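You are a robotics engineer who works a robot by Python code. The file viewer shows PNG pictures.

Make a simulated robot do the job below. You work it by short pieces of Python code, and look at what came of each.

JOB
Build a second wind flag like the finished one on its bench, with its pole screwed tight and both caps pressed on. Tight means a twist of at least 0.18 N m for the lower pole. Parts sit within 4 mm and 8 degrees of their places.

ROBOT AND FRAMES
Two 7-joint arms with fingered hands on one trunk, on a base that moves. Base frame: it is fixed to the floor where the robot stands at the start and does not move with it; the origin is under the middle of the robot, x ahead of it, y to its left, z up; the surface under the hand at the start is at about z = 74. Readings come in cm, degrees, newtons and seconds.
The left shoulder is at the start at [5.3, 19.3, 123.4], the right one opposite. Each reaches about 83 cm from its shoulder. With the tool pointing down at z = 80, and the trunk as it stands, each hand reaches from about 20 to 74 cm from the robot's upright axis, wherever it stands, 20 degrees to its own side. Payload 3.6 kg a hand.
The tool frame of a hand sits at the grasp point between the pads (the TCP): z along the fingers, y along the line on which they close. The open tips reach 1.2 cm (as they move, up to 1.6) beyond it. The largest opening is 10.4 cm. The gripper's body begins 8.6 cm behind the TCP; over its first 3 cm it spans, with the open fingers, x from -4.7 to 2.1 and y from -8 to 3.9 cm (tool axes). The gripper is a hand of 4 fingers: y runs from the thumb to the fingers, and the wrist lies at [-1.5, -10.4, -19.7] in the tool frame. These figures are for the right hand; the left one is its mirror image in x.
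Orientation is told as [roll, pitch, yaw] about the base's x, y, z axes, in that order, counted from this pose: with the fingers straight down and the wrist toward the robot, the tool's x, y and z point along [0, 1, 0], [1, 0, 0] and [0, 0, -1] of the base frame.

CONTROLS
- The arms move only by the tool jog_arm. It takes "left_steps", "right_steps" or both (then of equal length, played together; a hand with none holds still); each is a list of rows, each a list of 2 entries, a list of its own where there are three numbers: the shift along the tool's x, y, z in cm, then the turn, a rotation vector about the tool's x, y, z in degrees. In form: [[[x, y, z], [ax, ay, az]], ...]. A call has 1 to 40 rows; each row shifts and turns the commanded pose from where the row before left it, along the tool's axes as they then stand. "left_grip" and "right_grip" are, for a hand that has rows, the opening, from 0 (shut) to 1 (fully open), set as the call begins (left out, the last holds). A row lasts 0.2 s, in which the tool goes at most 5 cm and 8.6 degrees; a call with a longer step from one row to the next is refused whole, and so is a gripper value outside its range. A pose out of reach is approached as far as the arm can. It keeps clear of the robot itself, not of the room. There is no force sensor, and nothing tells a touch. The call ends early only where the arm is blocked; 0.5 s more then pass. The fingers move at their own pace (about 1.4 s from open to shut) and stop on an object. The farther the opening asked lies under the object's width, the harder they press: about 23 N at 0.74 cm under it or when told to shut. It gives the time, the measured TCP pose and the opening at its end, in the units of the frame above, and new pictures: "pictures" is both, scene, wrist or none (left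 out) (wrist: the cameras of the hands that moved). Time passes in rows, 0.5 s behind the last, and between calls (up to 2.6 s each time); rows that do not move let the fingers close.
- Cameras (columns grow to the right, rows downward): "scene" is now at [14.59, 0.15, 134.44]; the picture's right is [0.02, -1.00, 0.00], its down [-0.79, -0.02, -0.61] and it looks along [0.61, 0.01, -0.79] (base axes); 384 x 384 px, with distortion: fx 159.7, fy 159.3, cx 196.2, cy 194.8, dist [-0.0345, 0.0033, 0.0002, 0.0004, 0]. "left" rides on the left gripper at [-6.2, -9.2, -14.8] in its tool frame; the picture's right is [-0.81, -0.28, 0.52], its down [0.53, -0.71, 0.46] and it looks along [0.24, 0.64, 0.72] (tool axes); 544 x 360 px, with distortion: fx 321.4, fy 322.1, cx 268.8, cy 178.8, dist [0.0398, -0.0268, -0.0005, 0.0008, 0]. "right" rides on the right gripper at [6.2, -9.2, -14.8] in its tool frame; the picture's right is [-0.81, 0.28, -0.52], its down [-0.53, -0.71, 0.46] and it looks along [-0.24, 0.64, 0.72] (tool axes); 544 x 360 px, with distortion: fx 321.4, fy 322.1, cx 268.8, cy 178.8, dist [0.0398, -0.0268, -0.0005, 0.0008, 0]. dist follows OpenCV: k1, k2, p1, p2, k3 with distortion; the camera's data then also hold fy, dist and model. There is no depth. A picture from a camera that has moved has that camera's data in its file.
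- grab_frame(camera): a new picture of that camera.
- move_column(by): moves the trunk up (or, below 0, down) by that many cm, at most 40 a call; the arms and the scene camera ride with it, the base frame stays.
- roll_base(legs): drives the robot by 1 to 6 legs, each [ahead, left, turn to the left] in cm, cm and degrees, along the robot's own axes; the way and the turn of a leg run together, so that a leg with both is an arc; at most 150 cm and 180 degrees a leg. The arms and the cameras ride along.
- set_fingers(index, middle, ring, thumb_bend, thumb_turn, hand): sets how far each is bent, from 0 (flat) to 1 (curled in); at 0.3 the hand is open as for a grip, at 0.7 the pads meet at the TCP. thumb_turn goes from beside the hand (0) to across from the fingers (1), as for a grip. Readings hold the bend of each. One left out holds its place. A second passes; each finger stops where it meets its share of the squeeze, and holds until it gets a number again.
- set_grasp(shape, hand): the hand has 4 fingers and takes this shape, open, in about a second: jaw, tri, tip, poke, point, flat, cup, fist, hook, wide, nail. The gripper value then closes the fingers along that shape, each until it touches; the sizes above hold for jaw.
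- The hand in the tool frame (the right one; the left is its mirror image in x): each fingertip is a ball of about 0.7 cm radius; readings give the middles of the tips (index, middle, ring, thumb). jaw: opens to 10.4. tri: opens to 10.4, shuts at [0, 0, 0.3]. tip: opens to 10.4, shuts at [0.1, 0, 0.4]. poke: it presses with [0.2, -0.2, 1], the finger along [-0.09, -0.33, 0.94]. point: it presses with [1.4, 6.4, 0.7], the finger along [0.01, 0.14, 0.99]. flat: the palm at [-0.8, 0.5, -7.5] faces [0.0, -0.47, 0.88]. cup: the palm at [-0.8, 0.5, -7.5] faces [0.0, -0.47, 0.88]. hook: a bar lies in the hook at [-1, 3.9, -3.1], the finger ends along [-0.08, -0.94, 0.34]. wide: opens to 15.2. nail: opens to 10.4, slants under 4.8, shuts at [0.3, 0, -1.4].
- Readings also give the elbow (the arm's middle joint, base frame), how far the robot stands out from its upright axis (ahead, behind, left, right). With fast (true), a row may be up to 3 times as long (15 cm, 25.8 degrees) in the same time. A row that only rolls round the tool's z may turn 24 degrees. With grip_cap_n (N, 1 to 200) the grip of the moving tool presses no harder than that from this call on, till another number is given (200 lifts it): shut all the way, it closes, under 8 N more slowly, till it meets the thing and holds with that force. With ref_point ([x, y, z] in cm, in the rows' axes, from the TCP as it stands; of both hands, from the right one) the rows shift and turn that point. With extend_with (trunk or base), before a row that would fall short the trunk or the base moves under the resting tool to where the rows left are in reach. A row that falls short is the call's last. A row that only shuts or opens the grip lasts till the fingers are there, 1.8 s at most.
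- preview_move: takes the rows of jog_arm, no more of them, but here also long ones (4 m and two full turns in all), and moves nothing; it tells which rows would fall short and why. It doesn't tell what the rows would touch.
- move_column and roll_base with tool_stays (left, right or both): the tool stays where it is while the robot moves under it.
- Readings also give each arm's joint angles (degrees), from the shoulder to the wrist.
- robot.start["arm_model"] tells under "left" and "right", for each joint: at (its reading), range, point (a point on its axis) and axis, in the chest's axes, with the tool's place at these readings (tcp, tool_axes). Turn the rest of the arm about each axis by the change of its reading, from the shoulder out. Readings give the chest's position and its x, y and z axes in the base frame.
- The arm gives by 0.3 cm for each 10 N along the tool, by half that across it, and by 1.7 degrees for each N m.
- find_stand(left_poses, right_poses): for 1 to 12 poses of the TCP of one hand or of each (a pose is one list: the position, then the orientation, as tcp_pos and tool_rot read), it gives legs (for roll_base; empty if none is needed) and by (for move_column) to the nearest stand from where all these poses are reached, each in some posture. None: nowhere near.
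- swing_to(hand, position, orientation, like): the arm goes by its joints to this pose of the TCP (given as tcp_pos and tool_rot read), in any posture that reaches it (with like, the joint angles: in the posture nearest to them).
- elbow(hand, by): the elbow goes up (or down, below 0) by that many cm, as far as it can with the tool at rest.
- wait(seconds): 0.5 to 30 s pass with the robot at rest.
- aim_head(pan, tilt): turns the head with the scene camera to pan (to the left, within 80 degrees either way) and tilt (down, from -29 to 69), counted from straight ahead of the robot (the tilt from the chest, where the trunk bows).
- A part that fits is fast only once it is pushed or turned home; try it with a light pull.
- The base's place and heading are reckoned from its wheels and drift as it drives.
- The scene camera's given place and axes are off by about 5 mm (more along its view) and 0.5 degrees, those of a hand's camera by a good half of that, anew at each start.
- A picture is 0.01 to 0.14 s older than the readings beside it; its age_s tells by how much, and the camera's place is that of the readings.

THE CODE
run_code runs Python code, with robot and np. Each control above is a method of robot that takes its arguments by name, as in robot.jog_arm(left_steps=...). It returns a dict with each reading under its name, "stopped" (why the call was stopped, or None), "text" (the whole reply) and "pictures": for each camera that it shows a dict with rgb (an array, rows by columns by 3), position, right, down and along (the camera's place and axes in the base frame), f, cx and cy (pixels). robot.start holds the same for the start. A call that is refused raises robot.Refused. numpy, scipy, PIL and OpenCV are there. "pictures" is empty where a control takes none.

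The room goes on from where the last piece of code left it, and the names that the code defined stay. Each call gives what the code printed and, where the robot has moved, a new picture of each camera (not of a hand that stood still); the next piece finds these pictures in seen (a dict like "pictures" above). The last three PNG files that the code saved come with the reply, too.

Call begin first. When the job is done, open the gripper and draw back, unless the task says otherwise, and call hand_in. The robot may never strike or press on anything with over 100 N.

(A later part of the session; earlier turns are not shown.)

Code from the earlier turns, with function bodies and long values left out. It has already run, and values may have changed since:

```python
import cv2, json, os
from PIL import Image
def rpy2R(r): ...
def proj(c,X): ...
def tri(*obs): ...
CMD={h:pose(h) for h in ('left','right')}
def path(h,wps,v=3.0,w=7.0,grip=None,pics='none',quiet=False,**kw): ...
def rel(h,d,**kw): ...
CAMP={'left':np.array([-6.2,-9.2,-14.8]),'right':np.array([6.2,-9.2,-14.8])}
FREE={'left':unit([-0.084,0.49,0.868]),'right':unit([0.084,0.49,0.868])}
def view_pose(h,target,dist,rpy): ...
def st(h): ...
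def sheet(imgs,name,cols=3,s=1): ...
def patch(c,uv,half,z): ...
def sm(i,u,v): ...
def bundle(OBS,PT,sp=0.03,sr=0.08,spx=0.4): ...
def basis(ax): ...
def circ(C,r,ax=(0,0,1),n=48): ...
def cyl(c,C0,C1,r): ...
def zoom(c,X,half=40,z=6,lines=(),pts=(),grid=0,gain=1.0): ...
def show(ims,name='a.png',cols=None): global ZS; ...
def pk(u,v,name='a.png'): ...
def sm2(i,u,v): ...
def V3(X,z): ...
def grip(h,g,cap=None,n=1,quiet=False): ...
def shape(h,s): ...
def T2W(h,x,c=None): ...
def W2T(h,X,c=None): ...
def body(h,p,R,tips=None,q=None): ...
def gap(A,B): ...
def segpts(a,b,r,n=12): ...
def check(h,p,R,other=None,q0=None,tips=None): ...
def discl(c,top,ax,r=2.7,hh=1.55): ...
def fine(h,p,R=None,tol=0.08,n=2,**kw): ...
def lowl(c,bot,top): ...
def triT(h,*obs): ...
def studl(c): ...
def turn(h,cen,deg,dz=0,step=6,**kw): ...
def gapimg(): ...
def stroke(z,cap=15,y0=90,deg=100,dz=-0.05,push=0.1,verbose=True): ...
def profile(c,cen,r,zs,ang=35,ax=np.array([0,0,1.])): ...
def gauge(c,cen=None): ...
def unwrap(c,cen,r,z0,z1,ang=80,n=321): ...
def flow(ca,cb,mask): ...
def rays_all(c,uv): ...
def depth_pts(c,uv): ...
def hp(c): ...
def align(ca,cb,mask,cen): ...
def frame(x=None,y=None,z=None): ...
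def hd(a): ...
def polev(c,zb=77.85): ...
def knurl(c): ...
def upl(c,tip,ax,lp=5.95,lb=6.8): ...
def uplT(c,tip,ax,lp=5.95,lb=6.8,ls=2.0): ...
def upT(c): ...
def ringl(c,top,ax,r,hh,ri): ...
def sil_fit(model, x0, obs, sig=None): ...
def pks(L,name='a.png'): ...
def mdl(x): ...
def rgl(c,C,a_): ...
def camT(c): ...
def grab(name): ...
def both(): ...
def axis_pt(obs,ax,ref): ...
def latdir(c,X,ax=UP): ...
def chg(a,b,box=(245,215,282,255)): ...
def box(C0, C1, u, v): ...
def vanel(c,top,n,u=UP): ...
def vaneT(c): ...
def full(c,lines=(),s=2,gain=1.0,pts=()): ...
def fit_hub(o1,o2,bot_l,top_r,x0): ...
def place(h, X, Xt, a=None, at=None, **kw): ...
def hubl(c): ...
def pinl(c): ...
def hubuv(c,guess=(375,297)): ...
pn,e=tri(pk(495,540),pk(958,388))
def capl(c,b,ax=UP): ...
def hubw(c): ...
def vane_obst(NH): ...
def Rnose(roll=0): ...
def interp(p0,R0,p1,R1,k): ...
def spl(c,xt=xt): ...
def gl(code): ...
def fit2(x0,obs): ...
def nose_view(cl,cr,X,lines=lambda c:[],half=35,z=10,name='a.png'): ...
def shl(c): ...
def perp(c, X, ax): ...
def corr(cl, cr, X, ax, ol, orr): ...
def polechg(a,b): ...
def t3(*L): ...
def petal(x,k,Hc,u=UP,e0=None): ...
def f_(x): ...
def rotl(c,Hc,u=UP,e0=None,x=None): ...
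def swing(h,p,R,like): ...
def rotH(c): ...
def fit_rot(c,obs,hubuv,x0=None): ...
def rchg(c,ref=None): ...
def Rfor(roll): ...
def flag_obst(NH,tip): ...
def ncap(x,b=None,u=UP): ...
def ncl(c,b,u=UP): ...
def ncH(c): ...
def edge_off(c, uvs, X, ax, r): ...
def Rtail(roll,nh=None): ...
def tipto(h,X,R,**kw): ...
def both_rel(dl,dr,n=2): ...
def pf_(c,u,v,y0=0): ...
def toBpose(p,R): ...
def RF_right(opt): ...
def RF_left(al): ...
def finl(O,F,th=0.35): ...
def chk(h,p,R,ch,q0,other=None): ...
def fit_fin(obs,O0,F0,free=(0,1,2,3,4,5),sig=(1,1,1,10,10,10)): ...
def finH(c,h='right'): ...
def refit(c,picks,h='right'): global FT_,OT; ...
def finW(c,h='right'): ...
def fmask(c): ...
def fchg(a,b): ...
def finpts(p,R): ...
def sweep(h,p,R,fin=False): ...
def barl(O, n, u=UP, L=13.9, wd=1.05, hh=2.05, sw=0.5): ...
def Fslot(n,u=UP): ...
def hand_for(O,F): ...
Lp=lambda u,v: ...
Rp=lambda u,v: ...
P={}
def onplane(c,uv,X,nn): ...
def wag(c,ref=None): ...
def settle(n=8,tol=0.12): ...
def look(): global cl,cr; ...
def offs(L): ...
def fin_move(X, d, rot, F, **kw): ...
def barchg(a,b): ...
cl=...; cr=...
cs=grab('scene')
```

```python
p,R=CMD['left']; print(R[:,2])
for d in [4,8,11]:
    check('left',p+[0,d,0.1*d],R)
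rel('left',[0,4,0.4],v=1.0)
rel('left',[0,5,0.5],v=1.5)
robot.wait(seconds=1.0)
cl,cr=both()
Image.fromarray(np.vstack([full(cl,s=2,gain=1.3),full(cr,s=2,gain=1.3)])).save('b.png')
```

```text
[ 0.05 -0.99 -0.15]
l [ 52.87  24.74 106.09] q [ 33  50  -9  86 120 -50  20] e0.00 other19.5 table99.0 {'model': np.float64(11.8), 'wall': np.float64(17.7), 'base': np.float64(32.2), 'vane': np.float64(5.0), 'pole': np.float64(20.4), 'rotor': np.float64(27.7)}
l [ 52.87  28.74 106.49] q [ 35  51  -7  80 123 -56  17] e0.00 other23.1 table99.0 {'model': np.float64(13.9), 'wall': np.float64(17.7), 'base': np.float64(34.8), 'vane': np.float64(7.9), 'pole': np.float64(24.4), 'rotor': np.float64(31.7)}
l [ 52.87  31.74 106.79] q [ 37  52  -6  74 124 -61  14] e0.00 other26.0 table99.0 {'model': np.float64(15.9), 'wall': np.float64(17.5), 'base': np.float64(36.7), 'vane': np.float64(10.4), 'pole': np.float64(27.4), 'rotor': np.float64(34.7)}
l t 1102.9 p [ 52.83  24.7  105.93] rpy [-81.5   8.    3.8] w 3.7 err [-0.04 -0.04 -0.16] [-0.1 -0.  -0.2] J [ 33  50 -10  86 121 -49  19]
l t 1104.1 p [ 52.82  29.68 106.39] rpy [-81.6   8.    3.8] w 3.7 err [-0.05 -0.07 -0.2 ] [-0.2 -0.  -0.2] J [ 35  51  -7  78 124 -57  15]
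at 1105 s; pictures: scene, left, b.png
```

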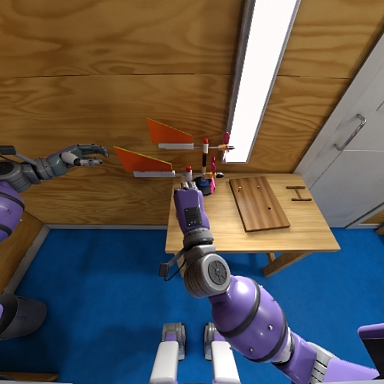

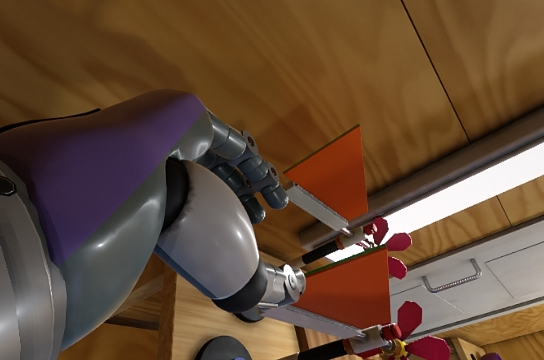

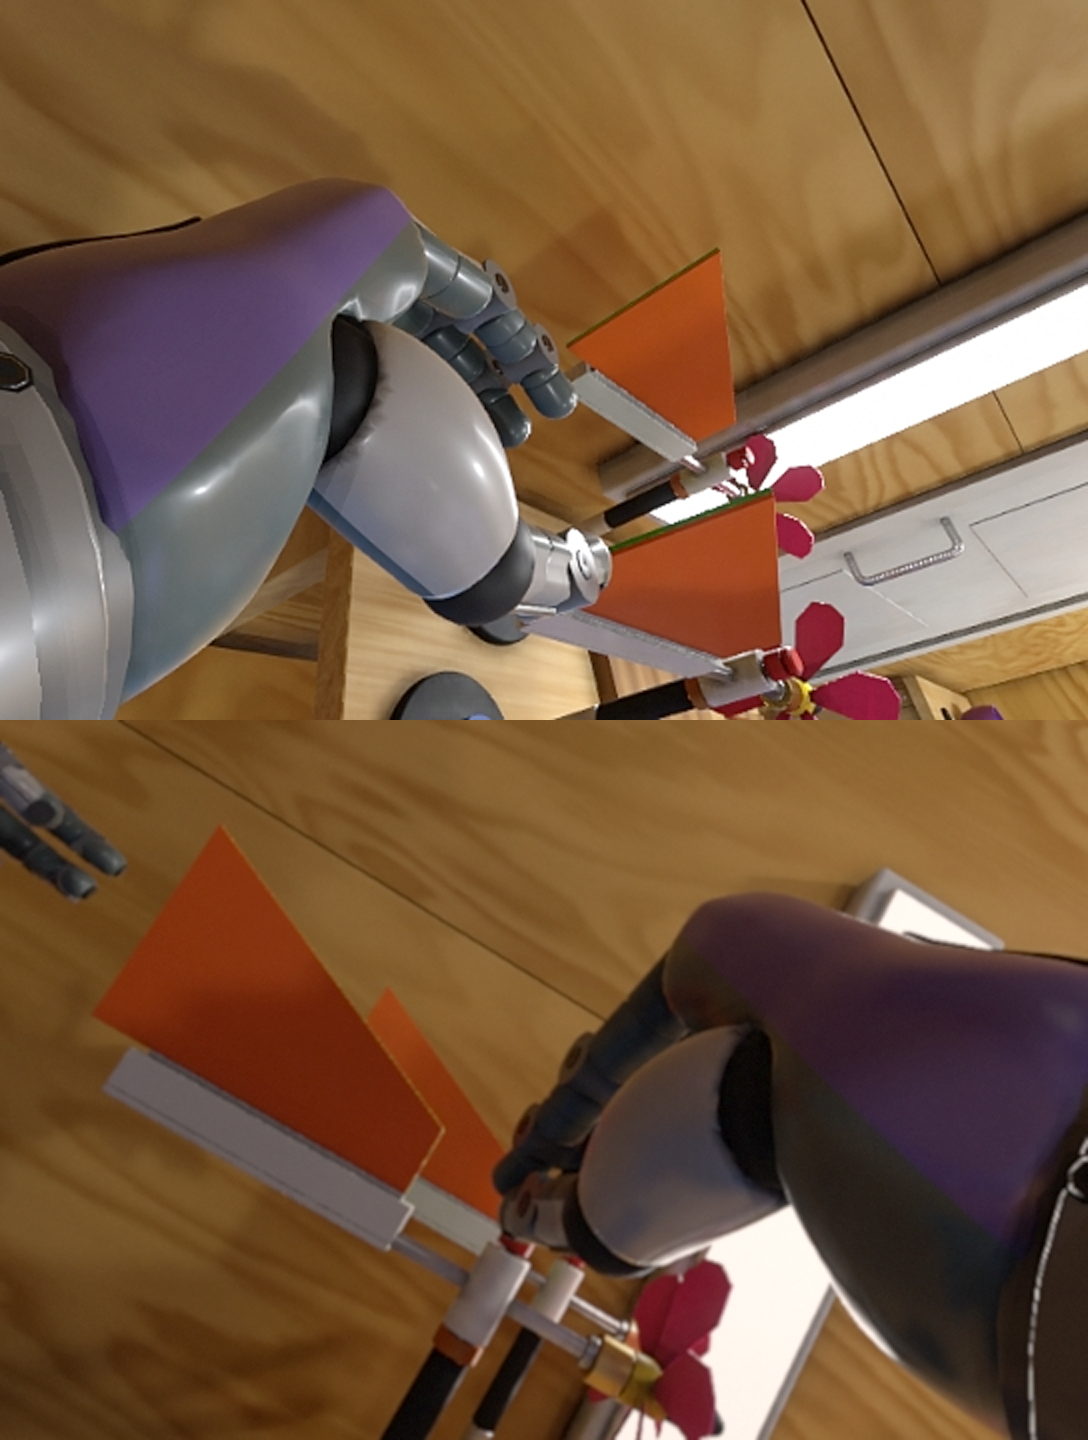

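```python
print(FREE, CAMP)
print({k:(np.round(v,2).tolist() if hasattr(v,'shape') else v) for k,v in P.items()})
crA=cr; clA=cl
p,R=CMD['right']
for q in [(37,3,103.5),(35,-3,103),(35,-8,103),(35,-14,103)]:
    check('right',q,R)
for tgt,d,rpy in [((52.2,-4,98.8),26,[0,-58,12]),((52.2,-4,98.8),30,[0,-58,12]),((52.2,10,101),34,[0,-58,12])]:
    pp,RR=view_pose('right',tgt,d,rpy); check('right',pp,RR); print(RR@FREE['right'], pp+RR@CAMP['right'])
```

```text
{'left': array([-0.08,  0.49,  0.87]), 'right': array([0.08, 0.49, 0.87])} {'left': array([ -6.2,  -9.2, -14.8]), 'right': array([  6.2,  -9.2, -14.8])}
{'bTR': [53.69, 21.19, 100.32], 'bTF': [52.34, 7.31, 100.29], 'bBR': [53.72, 21.21, 98.3], 'TR': [54.22, 20.36, 102.32], 'TF': [53.22, 7.62, 102.35], 'FB': [53.17, 7.64, 104.37], 'RT': [53.86, 23.34, 114.61]}
r [ 37.    3.  103.5] q [   5   16  -52  133  109   44 -119] e0.00 other26.8 table27.8 {'model': np.float64(26.9), 'wall': np.float64(36.4), 'base': np.float64(26.9), 'vane': np.float64(13.6), 'pole': np.float64(12.6), 'rotor': np.float64(8.5)}
r [ 35.  -3. 103.] q [  -2   28  -45  140  106   41 -110] e0.00 other33.1 table27.4 {'model': np.float64(26.4), 'wall': np.float64(38.5), 'base': np.float64(28.3), 'vane': np.float64(14.8), 'pole': np.float64(15.5), 'rotor': np.float64(8.5)}
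r [ 35.  -8. 103.] q [ -7  37 -37 142 105  39 -99] e0.46 other37.6 table27.4 {'model': np.float64(25.6), 'wall': np.float64(38.7), 'base': np.float64(29.8), 'vane': np.float64(14.7), 'pole': np.float64(17.4), 'rotor': np.float64(9.1)}
r [ 35. -14. 103.] q [-13  51 -28 142 100  41 -80] e0.81 other43.2 table27.4 {'model': np.float64(25.7), 'wall': np.float64(38.4), 'base': np.float64(31.9), 'vane': np.float64(15.6), 'pole': np.float64(20.9), 'rotor': np.float64(11.5)}
r [ 45.67 -13.96  99.91] q [  3  34 -21 126 121  22 -98] e0.00 other41.1 table23.3 {'model': np.float64(14.9), 'wall': np.float64(28.0), 'base': np.float64(26.0), 'vane': np.float64(5.5), 'pole': np.float64(14.6), 'rotor': np.float64(5.8)}
[ 0.96  0.29 -0.04] [ 27.34 -11.52  99.95]
r [ 41.85 -15.11 100.09] q [ -8  32 -14 131 116  18 -96] e0.01 other42.8 table23.5 {'model': np.float64(18.8), 'wall': np.float64(31.7), 'base': np.float64(27.7), 'vane': np.float64(9.3), 'pole': np.float64(17.4), 'rotor': np.float64(7.8)}
[ 0.96  0.29 -0.04] [ 23.51 -12.67 100.13]
r [ 38.02  -2.27 102.47] q [   3   25  -44  136  112   40 -113] e0.00 other31.3 table25.9 {'model': np.float64(23.7), 'wall': np.float64(35.5), 'base': np.float64(26.1), 'vane': np.float64(11.9), 'pole': np.float64(12.3), 'rotor': np.float64(5.5)}
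[ 0.96  0.29 -0.04] [ 19.69   0.17 102.51]
at 1105 s; pictures: none, as the robot has not moved
```

```python
R=CMD['right'][1]
path('right',[(np.array([37,3,103.5]),R),(np.array([37,-2,103.]),R)],v=2.5)
c1=grab('right')
path('right',[(np.array([36.8,-14,102.]),R),(np.array([41.8,-16,100.]),R)],v=2.5)
robot.wait(seconds=0.5)
c2=grab('right')
Image.fromarray(np.vstack([full(c1,s=2,gain=1.4),full(c2,s=2,gain=1.4)])).save('b.png')
show([zoom(c2,np.array([52.2,-4.5,98.8]),80,9,gain=1.5)],cols=1)
```

```text
r t 1106.9 p [ 37.2  -2.  103.2] rpy [  0.3 -58.1  12.2] w 0.0 err [ 0.2 -0.   0.2] [ 0.2 -0.1  0.5] J [   6   28  -49  138  111   45 -111]
r t 1109.1 p [ 42.05 -16.05 100.13] rpy [  0.2 -58.1  12.3] w 0.0 err [ 0.25 -0.05  0.13] [ 0.1 -0.1  0.5] J [  1  51 -29 131 107  36 -76]
at 1110 s; pictures: scene, right, b.png, a.png
```

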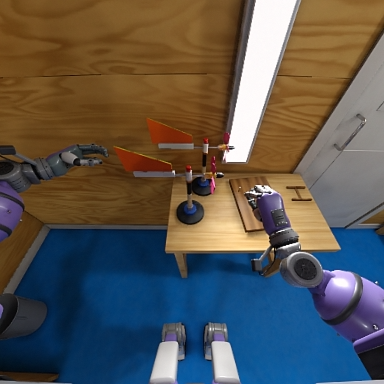

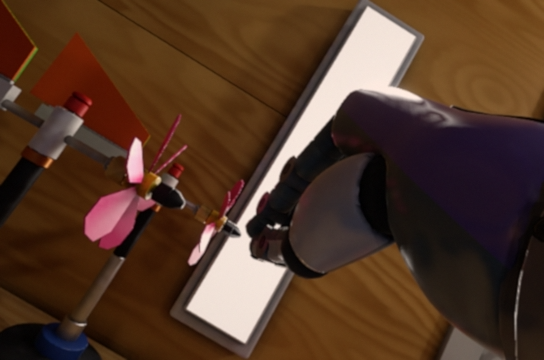

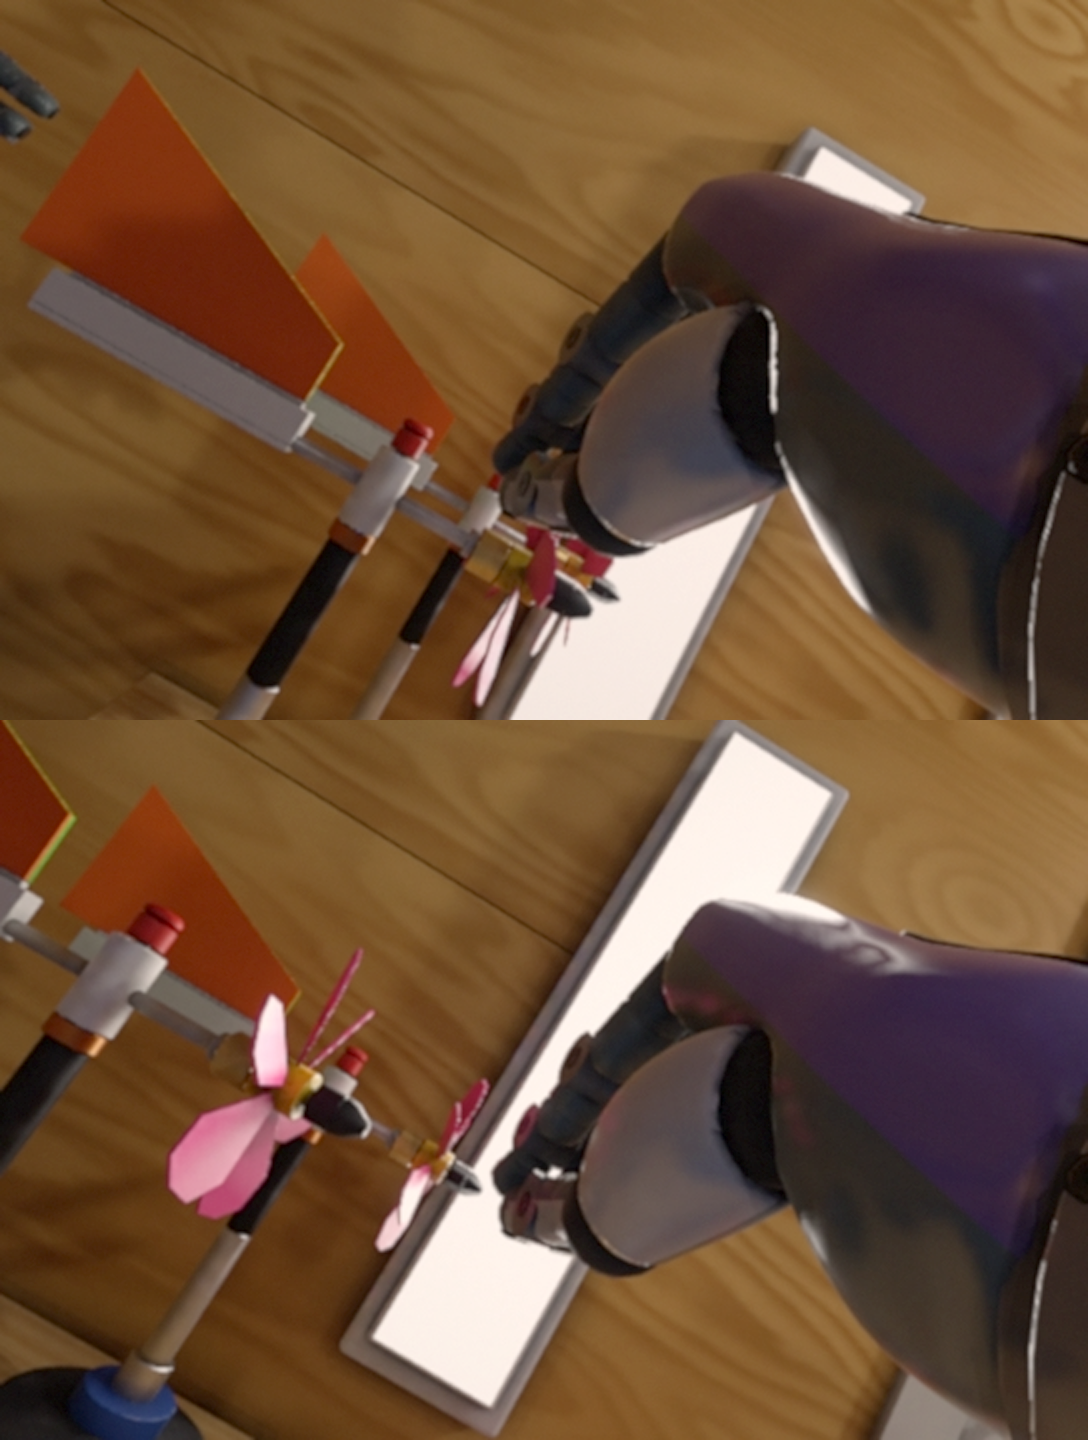

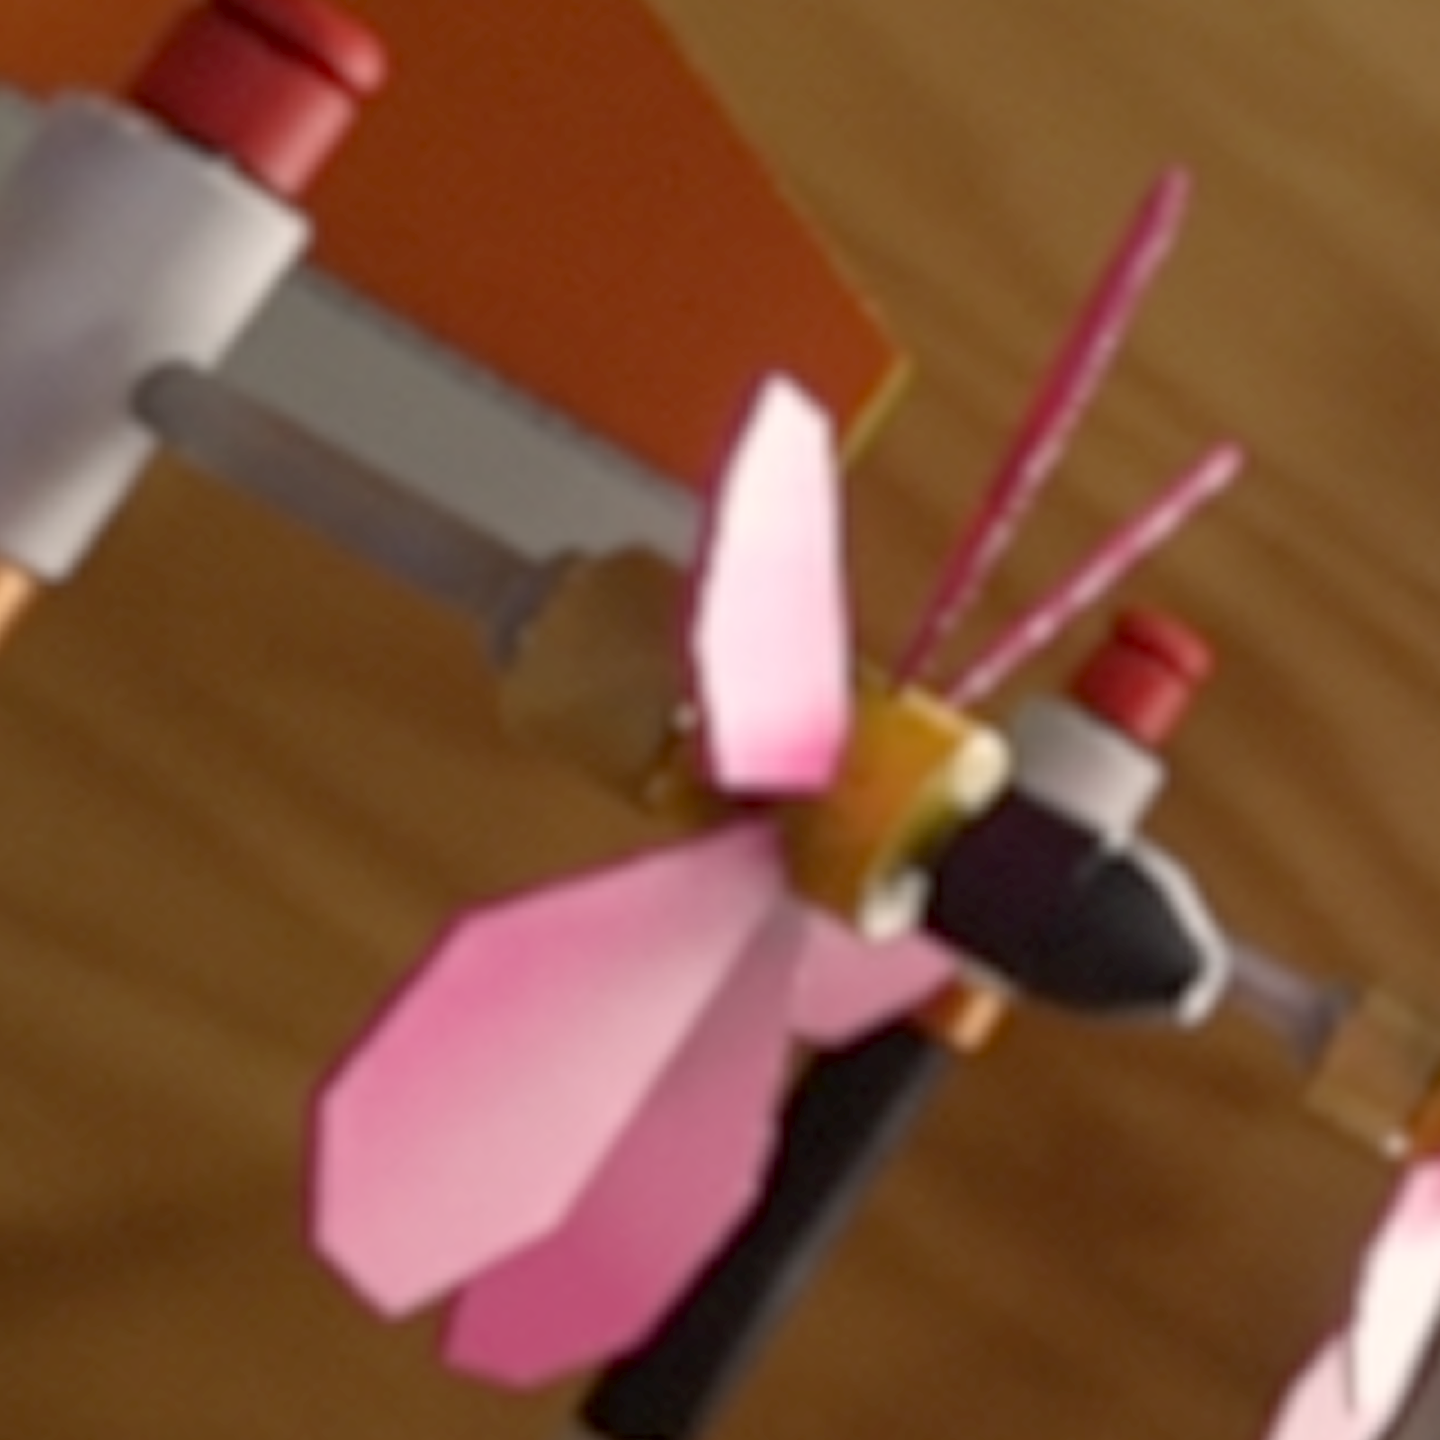

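```python
def rect(c,axis,head=-90,s0=-12,s1=24,z0=94,z1=115,ppc=40,gain=1.6):
    # s: distance toward the tail
    t=-np.array([np.cos(np.radians(head)),np.sin(np.radians(head)),0])
    ss=np.arange(s1,s0,-1/ppc); zz=np.arange(z1,z0,-1/ppc)
    SS,ZZ=np.meshgrid(ss,zz)
    X=np.stack([axis[0]+SS*t[0],axis[1]+SS*t[1],ZZ],-1).reshape(-1,3)
    uv=proj(c,X).reshape(len(zz),len(ss),2).astype(np.float32)
    m=cv2.remap(c['rgb'],uv[...,0],uv[...,1],cv2.INTER_CUBIC)
    m=np.ascontiguousarray((255*(m/255.)**(1/gain)).astype(np.uint8))
    for s in range(int(np.ceil(s0)),int(s1)+1):
        x=int((s1-s)*ppc); cv2.line(m,(x,0),(x,10),(0,255,0),1); 
        if s%2==0: cv2.putText(m,str(s),(x-8,24),0,0.45,(0,255,0),1)
    for z in range(int(np.ceil(z0)),int(z1)+1):
        y=int((z1-z)*ppc); cv2.line(m,(0,y),(10,y),(0,255,0),1)
        if z%2==0: cv2.putText(m,str(z),(12,y+4),0,0.45,(0,255,0),1)
    return m
Image.fromarray(np.vstack([rect(c1,pn),rect(c2,(68,-4.3))])).save('a.png')
print(pn)
```

```text
[ 52.22   2.21 101.84]
at 1110 s; pictures: a.png
```

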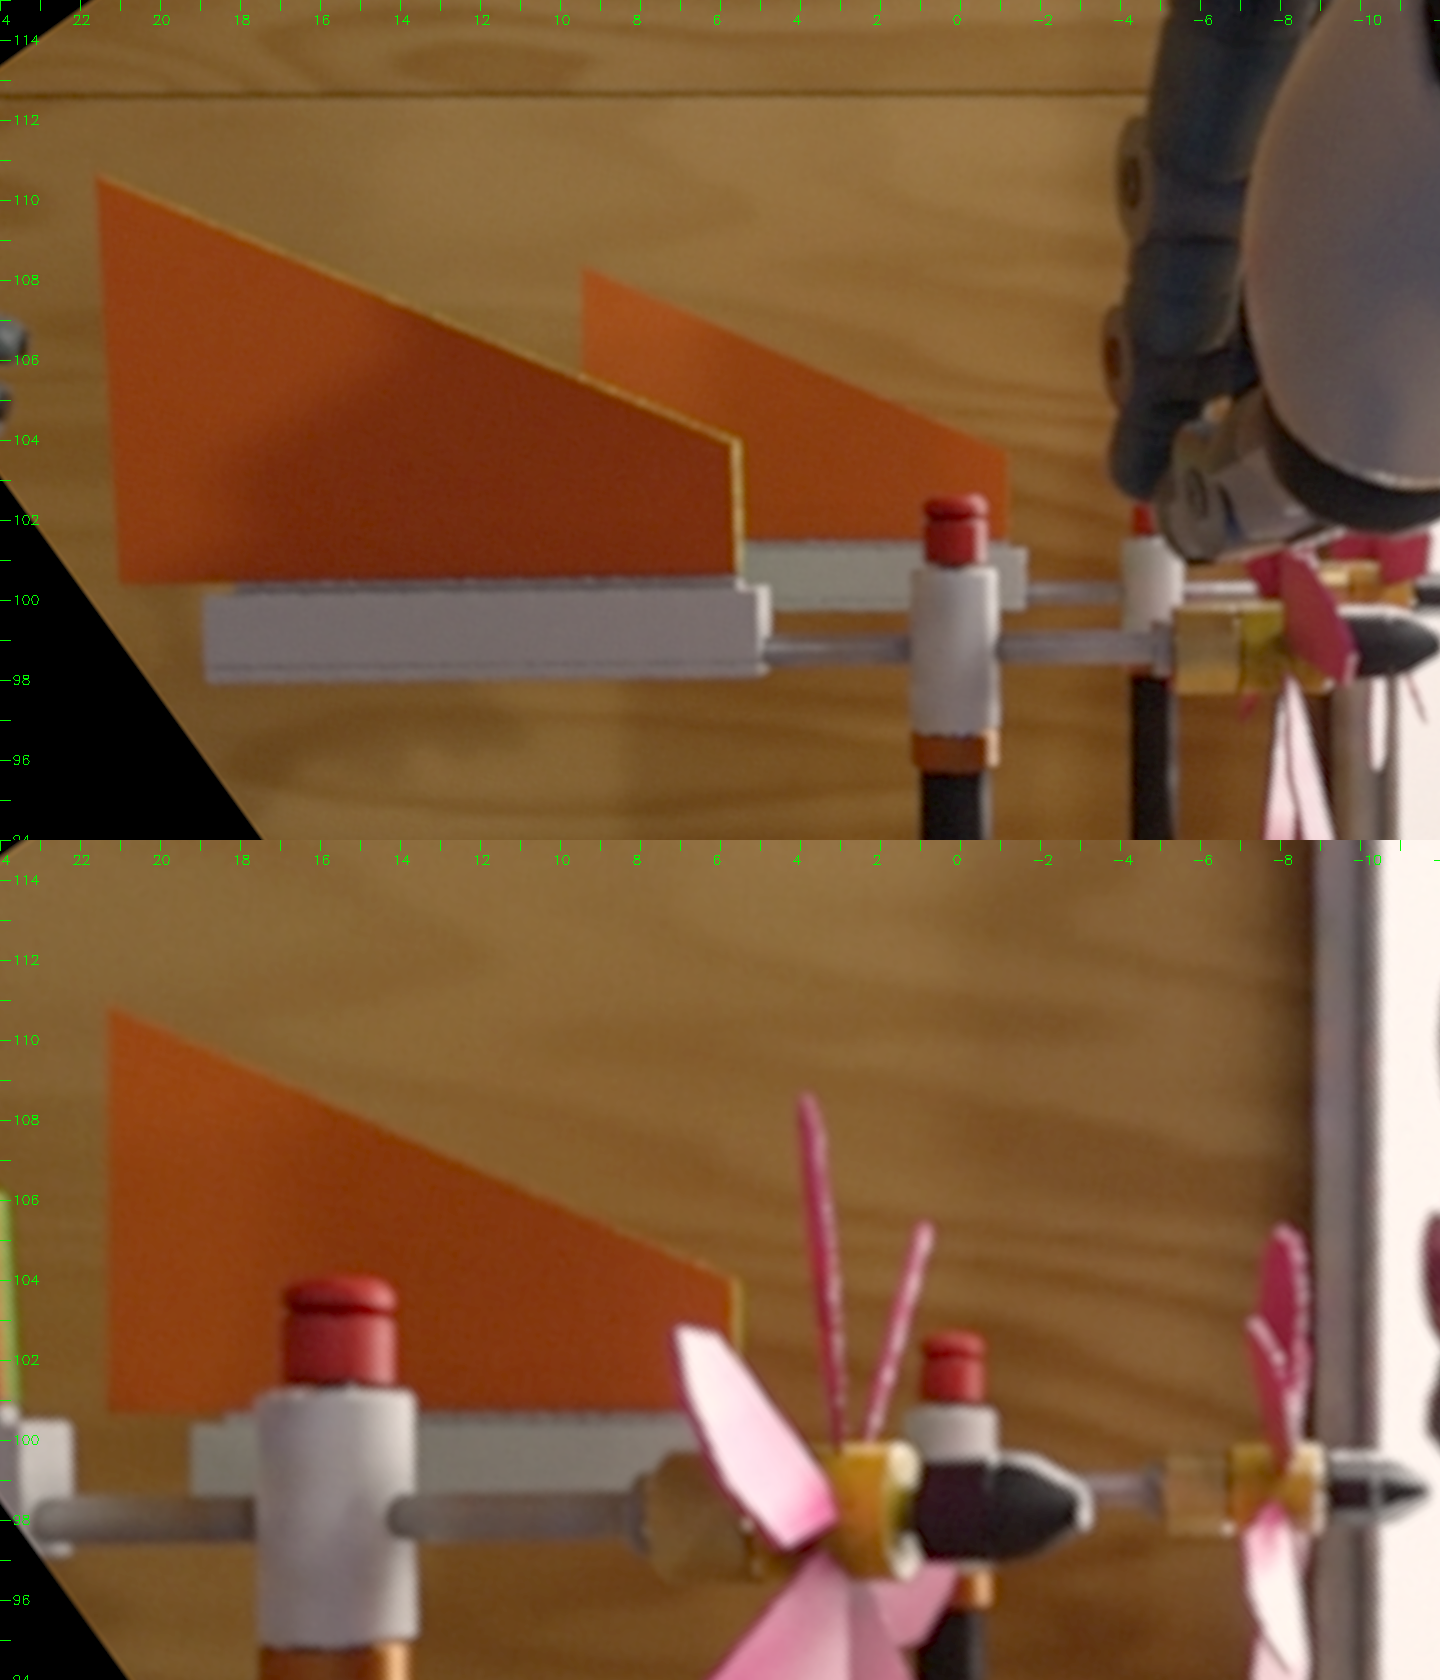

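```python
p,R=CMD['left']
print(p+R@CAMP['left'])
for rpy in [[-81.6,8,3.8],[-81.6,8,-10],[-81.6,8,-25],[-75,8,-20]]:
    for d in [26,30]:
        pp,RR=view_pose('left',(52.3,23,103.5),d,rpy); check('left',pp,RR); print('   cam',(pp+RR@CAMP['left']).round(1))
```

```text
[ 43.98  42.87 116.13]
l [47.22 31.59 96.9 ] q [ 22  47   0  72 128 -62  -1] e0.00 other44.6 table99.0 {'model': np.float64(21.2), 'wall': np.float64(23.4), 'base': np.float64(29.2), 'vane': np.float64(8.9), 'pole': np.float64(27.1), 'rotor': np.float64(34.2)}
   cam [ 38.4  44.8 106.4]
l [45.08 34.93 97.35] q [ 19  49   4  70 130 -66  -3] e0.00 other47.9 table99.0 {'model': np.float64(24.8), 'wall': np.float64(25.5), 'base': np.float64(32.1), 'vane': np.float64(12.8), 'pole': np.float64(30.7), 'rotor': np.float64(37.7)}
   cam [ 36.2  48.1 106.8]
l [49.42 32.55 96.9 ] q [ 49  43 -13  41 123 -86 -11] e0.01 other45.6 table99.0 {'model': np.float64(20.0), 'wall': np.float64(20.2), 'base': np.float64(29.3), 'vane': np.float64(8.7), 'pole': np.float64(27.4), 'rotor': np.float64(35.2)}
   cam [ 44.   47.5 106.4]
l [48.13 36.31 97.35] q [ 54  44 -13  29 122 -93 -16] e0.02 other46.4 table99.0 {'model': np.float64(23.4), 'wall': np.float64(21.6), 'base': np.float64(32.5), 'vane': np.float64(12.5), 'pole': np.float64(31.2), 'rotor': np.float64(38.8)}
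   cam [ 42.7  51.2 106.8]
l [51.99 32.97 96.9 ] q [  72   36  -21   11  111 -102  -24] e3.78 other43.4 table99.0 {'model': np.float64(18.3), 'wall': np.float64(15.5), 'base': np.float64(29.3), 'vane': np.float64(8.3), 'pole': np.float64(27.3), 'rotor': np.float64(35.1)}
   cam [ 50.6  48.8 106.4]
l [51.72 36.94 97.35] q [  72   39  -20   11  111 -104  -24] e5.36 other45.0 table99.0 {'model': np.float64(21.4), 'wall': np.float64(15.9), 'base': np.float64(32.6), 'vane': np.float64(12.2), 'pole': np.float64(31.2), 'rotor': np.float64(39.1)}
   cam [ 50.3  52.7 106.8]
l [51.52 33.57 97.96] q [ 73  38 -23  11 110 -99 -25] e1.41 other44.3 table99.0 {'model': np.float64(18.9), 'wall': np.float64(16.7), 'base': np.float64(30.6), 'vane': np.float64(8.9), 'pole': np.float64(28.0), 'rotor': np.float64(35.8)}
   cam [ 48.6  48.1 109. ]
l [50.95 37.44 98.8 ] q [  74   41  -22   11  109 -102  -25] e2.72 other46.0 table99.0 {'model': np.float64(22.0), 'wall': np.float64(17.4), 'base': np.float64(34.1), 'vane': np.float64(12.8), 'pole': np.float64(31.8), 'rotor': np.float64(39.6)}
   cam [ 48.   52.  109.8]
at 1110 s; pictures: none, as the robot has not moved
```

```python
check('left',(50.5,32.5,99.5),[-81.6,8,-7])
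path('left',[(np.array([52,32,106.]),CMD['left'][1]),(np.array([50.5,32.5,99.5]),rpy2R([-81.6,8,-7]))],v=2.0,w=4)
grip('left',0.0,n=3,quiet=True)
robot.wait(seconds=0.5)
c3=grab('left')
Image.fromarray(full(c3,s=2,gain=1.3)).save('b.png')
show([zoom(c3,np.array([52.3,23.5,110.6]),20,12,gain=1.3),zoom(c3,np.array([52.3,23.3,100.5]),20,12,gain=1.3),zoom(c3,np.array([52.3,21.1,99]),20,12,gain=1.3),
      zoom(c1,np.array([52.3,23.7,110.6]),20,12,gain=1.6),zoom(c1,np.array([52.3,23.3,100.5]),20,12,gain=1.6),zoom(c1,np.array([52.3,21.1,99]),20,12,gain=1.6)],cols=3)
```

```text
l [50.5 32.5 99.5] q [ 46  45 -11  50 125 -80  -5] e0.01 other46.2 table99.0 {'model': np.float64(18.7), 'wall': np.float64(19.6), 'base': np.float64(31.2), 'vane': np.float64(8.6), 'pole': np.float64(27.5), 'rotor': np.float64(35.3)}
l t 1111.3 p [50.3  32.46 99.37] rpy [-81.9   7.9  -6.9] w 3.7 err [-0.2  -0.04 -0.13] [-0.3 -0.1  0.1] J [ 44  45 -10  50 125 -80  -4]
at 1114 s; pictures: scene, left, b.png, a.png
```

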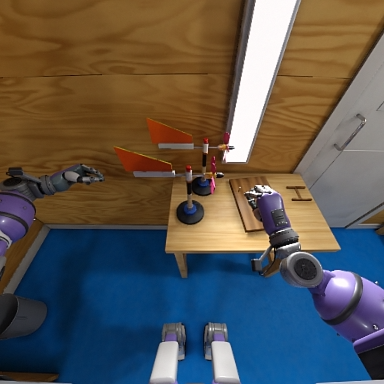

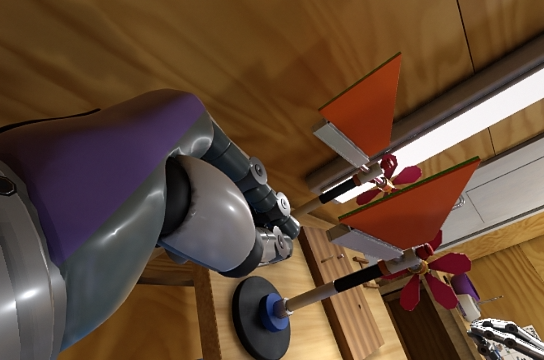

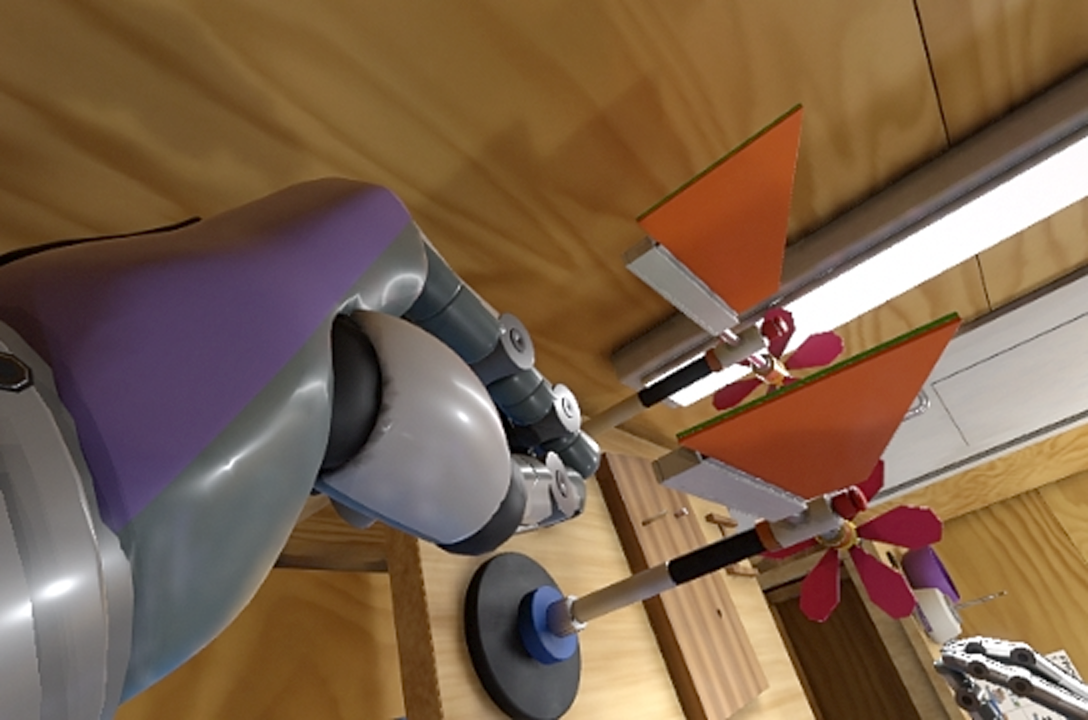

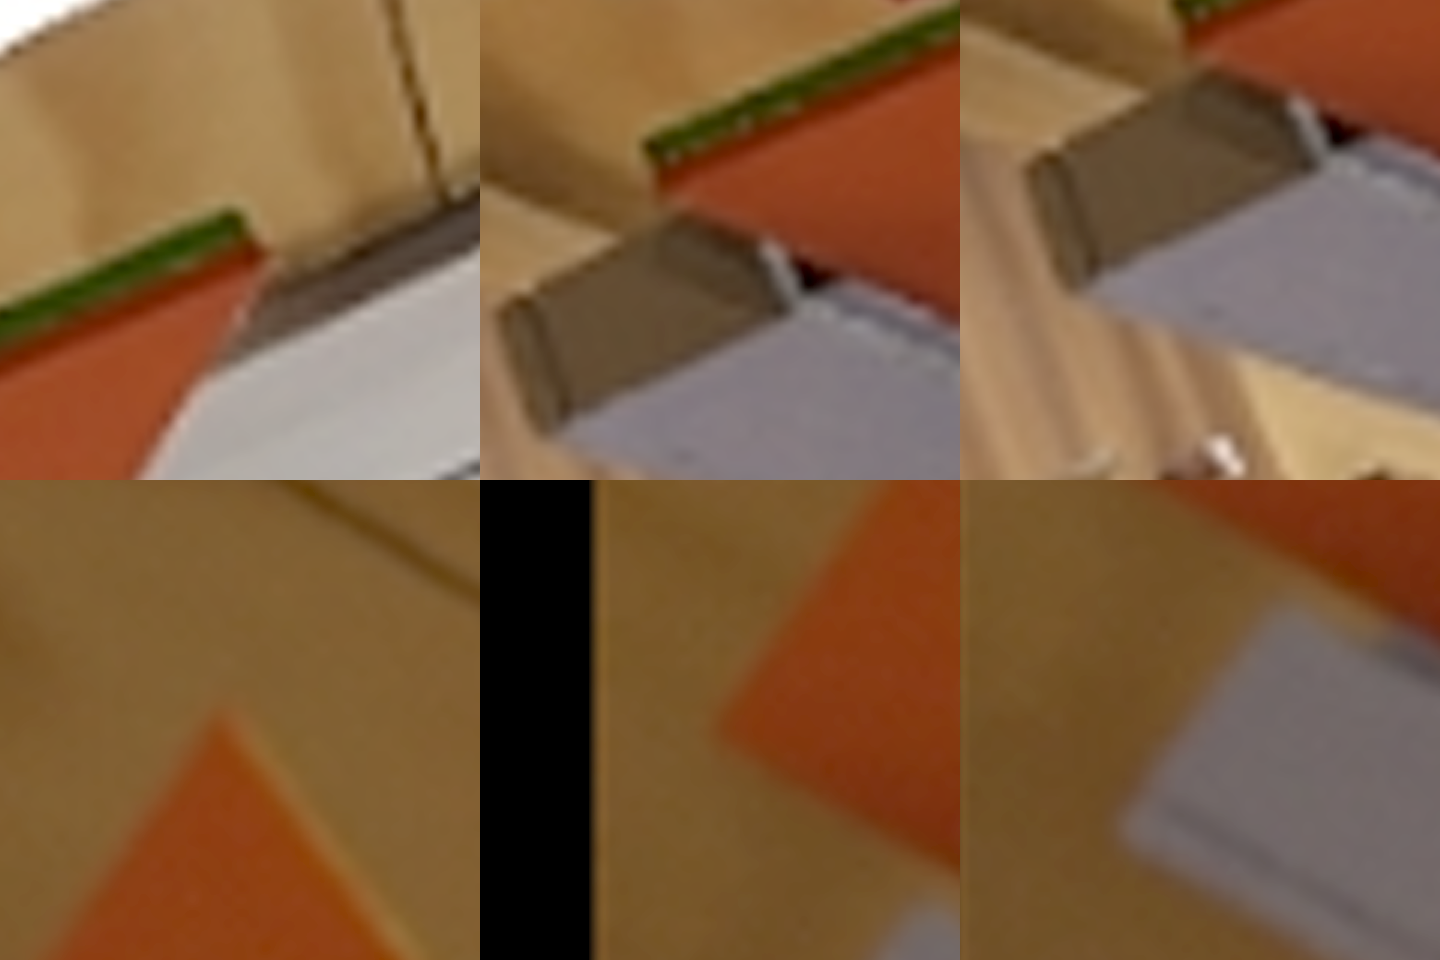

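```python
RT=tri(pk(272,258),pk(222,698)); RB=tri(pk(660,200),pk(712,737))
bT=tri(pk(1330,168),pk(1288,592)); bB=tri(pk(1070,297),pk(1112,833))
for n_,v_ in zip(['RT','RB','bT','bB'],[RT,RB,bT,bB]): print(n_,v_)
d=RT[0]-RB[0]; print('fin lean x,y deg',np.degrees(d[:2]/d[2]),np.linalg.norm(d))
d=bT[0]-bB[0]; print('bar lean',np.degrees(d[:2]/d[2]))
def recty(c,y,x0,x1,z0=94,z1=113,ppc=50,gain=1.3):
    xs=np.arange(x1,x0,-1/ppc); zz=np.arange(z1,z0,-1/ppc); XX,ZZ=np.meshgrid(xs,zz)
    X=np.stack([XX,0*XX+y,ZZ],-1).reshape(-1,3); uv=proj(c,X).reshape(len(zz),len(xs),2).astype(np.float32)
    m=cv2.remap(c['rgb'],uv[...,0],uv[...,1],cv2.INTER_CUBIC); m=np.ascontiguousarray((255*(m/255.)**(1/gain)).astype(np.uint8))
    for x in range(int(np.ceil(x0)),int(x1)+1):
        u=int((x1-x)*ppc); cv2.line(m,(u,0),(u,m.shape[0]),(0,200,200),1); cv2.putText(m,str(x),(u-8,24),0,0.45,(0,255,0),1)
    return m
Image.fromarray(np.hstack([recty(c3,17.0,60,72),recty(c3,23.4,44,56)])).save('a.png')
```

```text
RT (array([ 52.04,  23.76, 110.66]), array([0., 0.]))
RB (array([ 52.67,  23.52, 100.32]), array([0.04, 0.04]))
bT (array([ 52.35,  21.23, 100.16]), array([0.04, 0.04]))
bB (array([52.34, 21.16, 97.91]), array([0., 0.]))
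fin lean x,y deg [-3.48  1.28] 10.36182745563522
bar lean [0.18 1.76]
at 1114 s; pictures: a.png
```

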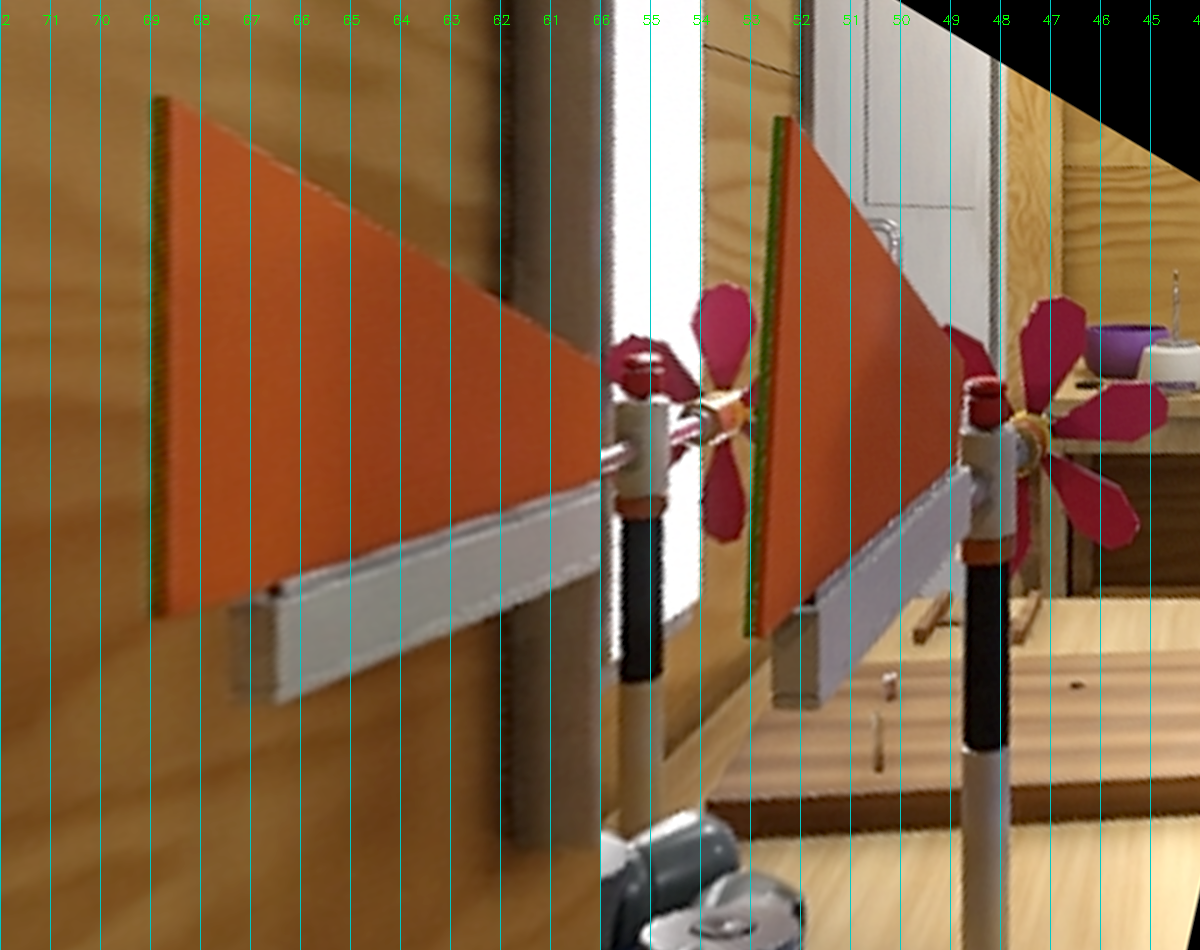

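```python
R=CMD['right'][1]
for tgt,d,rpy in [((58,-32,75.5),36,[0,-25,12]),((58,-32,75.5),40,[0,-20,0]),((58,-32,75.5),36,[0,-15,0])]:
    pp,RR=view_pose('right',tgt,d,rpy); check('right',pp,RR); print('  ',RR@FREE['right'], pp+RR@CAMP['right'])
check('right',(42,-28,100),R)
cs=grab('scene')
show([zoom(cs,np.array([58,-32,75.5]),55,12,gain=1.1)],cols=1)
```

```text
r [ 45.64 -44.06  86.83] q [  1  65  -7  88 127 -11 -67] e0.01 other72.1 table11.4 {'model': np.float64(33.0), 'wall': np.float64(26.5), 'base': np.float64(41.4), 'vane': np.float64(33.8), 'pole': np.float64(43.4), 'rotor': np.float64(35.2)}
   [ 0.78  0.25 -0.58] [ 30.08 -41.02  96.36]
r [ 41.42 -41.56  90.65] q [  2  94 -32 112 144  25 -54] e0.00 other67.3 table15.3 {'model': np.float64(32.5), 'wall': np.float64(30.8), 'base': np.float64(41.0), 'vane': np.float64(31.7), 'pole': np.float64(41.0), 'rotor': np.float64(31.3)}
   [ 0.76  0.08 -0.65] [ 27.72 -35.36 101.42]
r [ 45.6  -41.22  89.2 ] q [-45 109  10 104 148  25 -42] e0.01 other65.5 table13.9 {'model': np.float64(30.0), 'wall': np.float64(26.2), 'base': np.float64(39.5), 'vane': np.float64(28.9), 'pole': np.float64(38.1), 'rotor': np.float64(28.6)}
   [ 0.7   0.08 -0.71] [ 32.88 -35.02 101.11]
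r [ 42. -28. 100.] q [-10  77 -22 123  94  48 -38] e0.01 other57.9 table23.4 {'model': np.float64(23.3), 'wall': np.float64(31.9), 'base': np.float64(35.0), 'vane': np.float64(19.2), 'pole': np.float64(29.1), 'rotor': np.float64(20.2)}
at 1114 s; pictures: a.png
```

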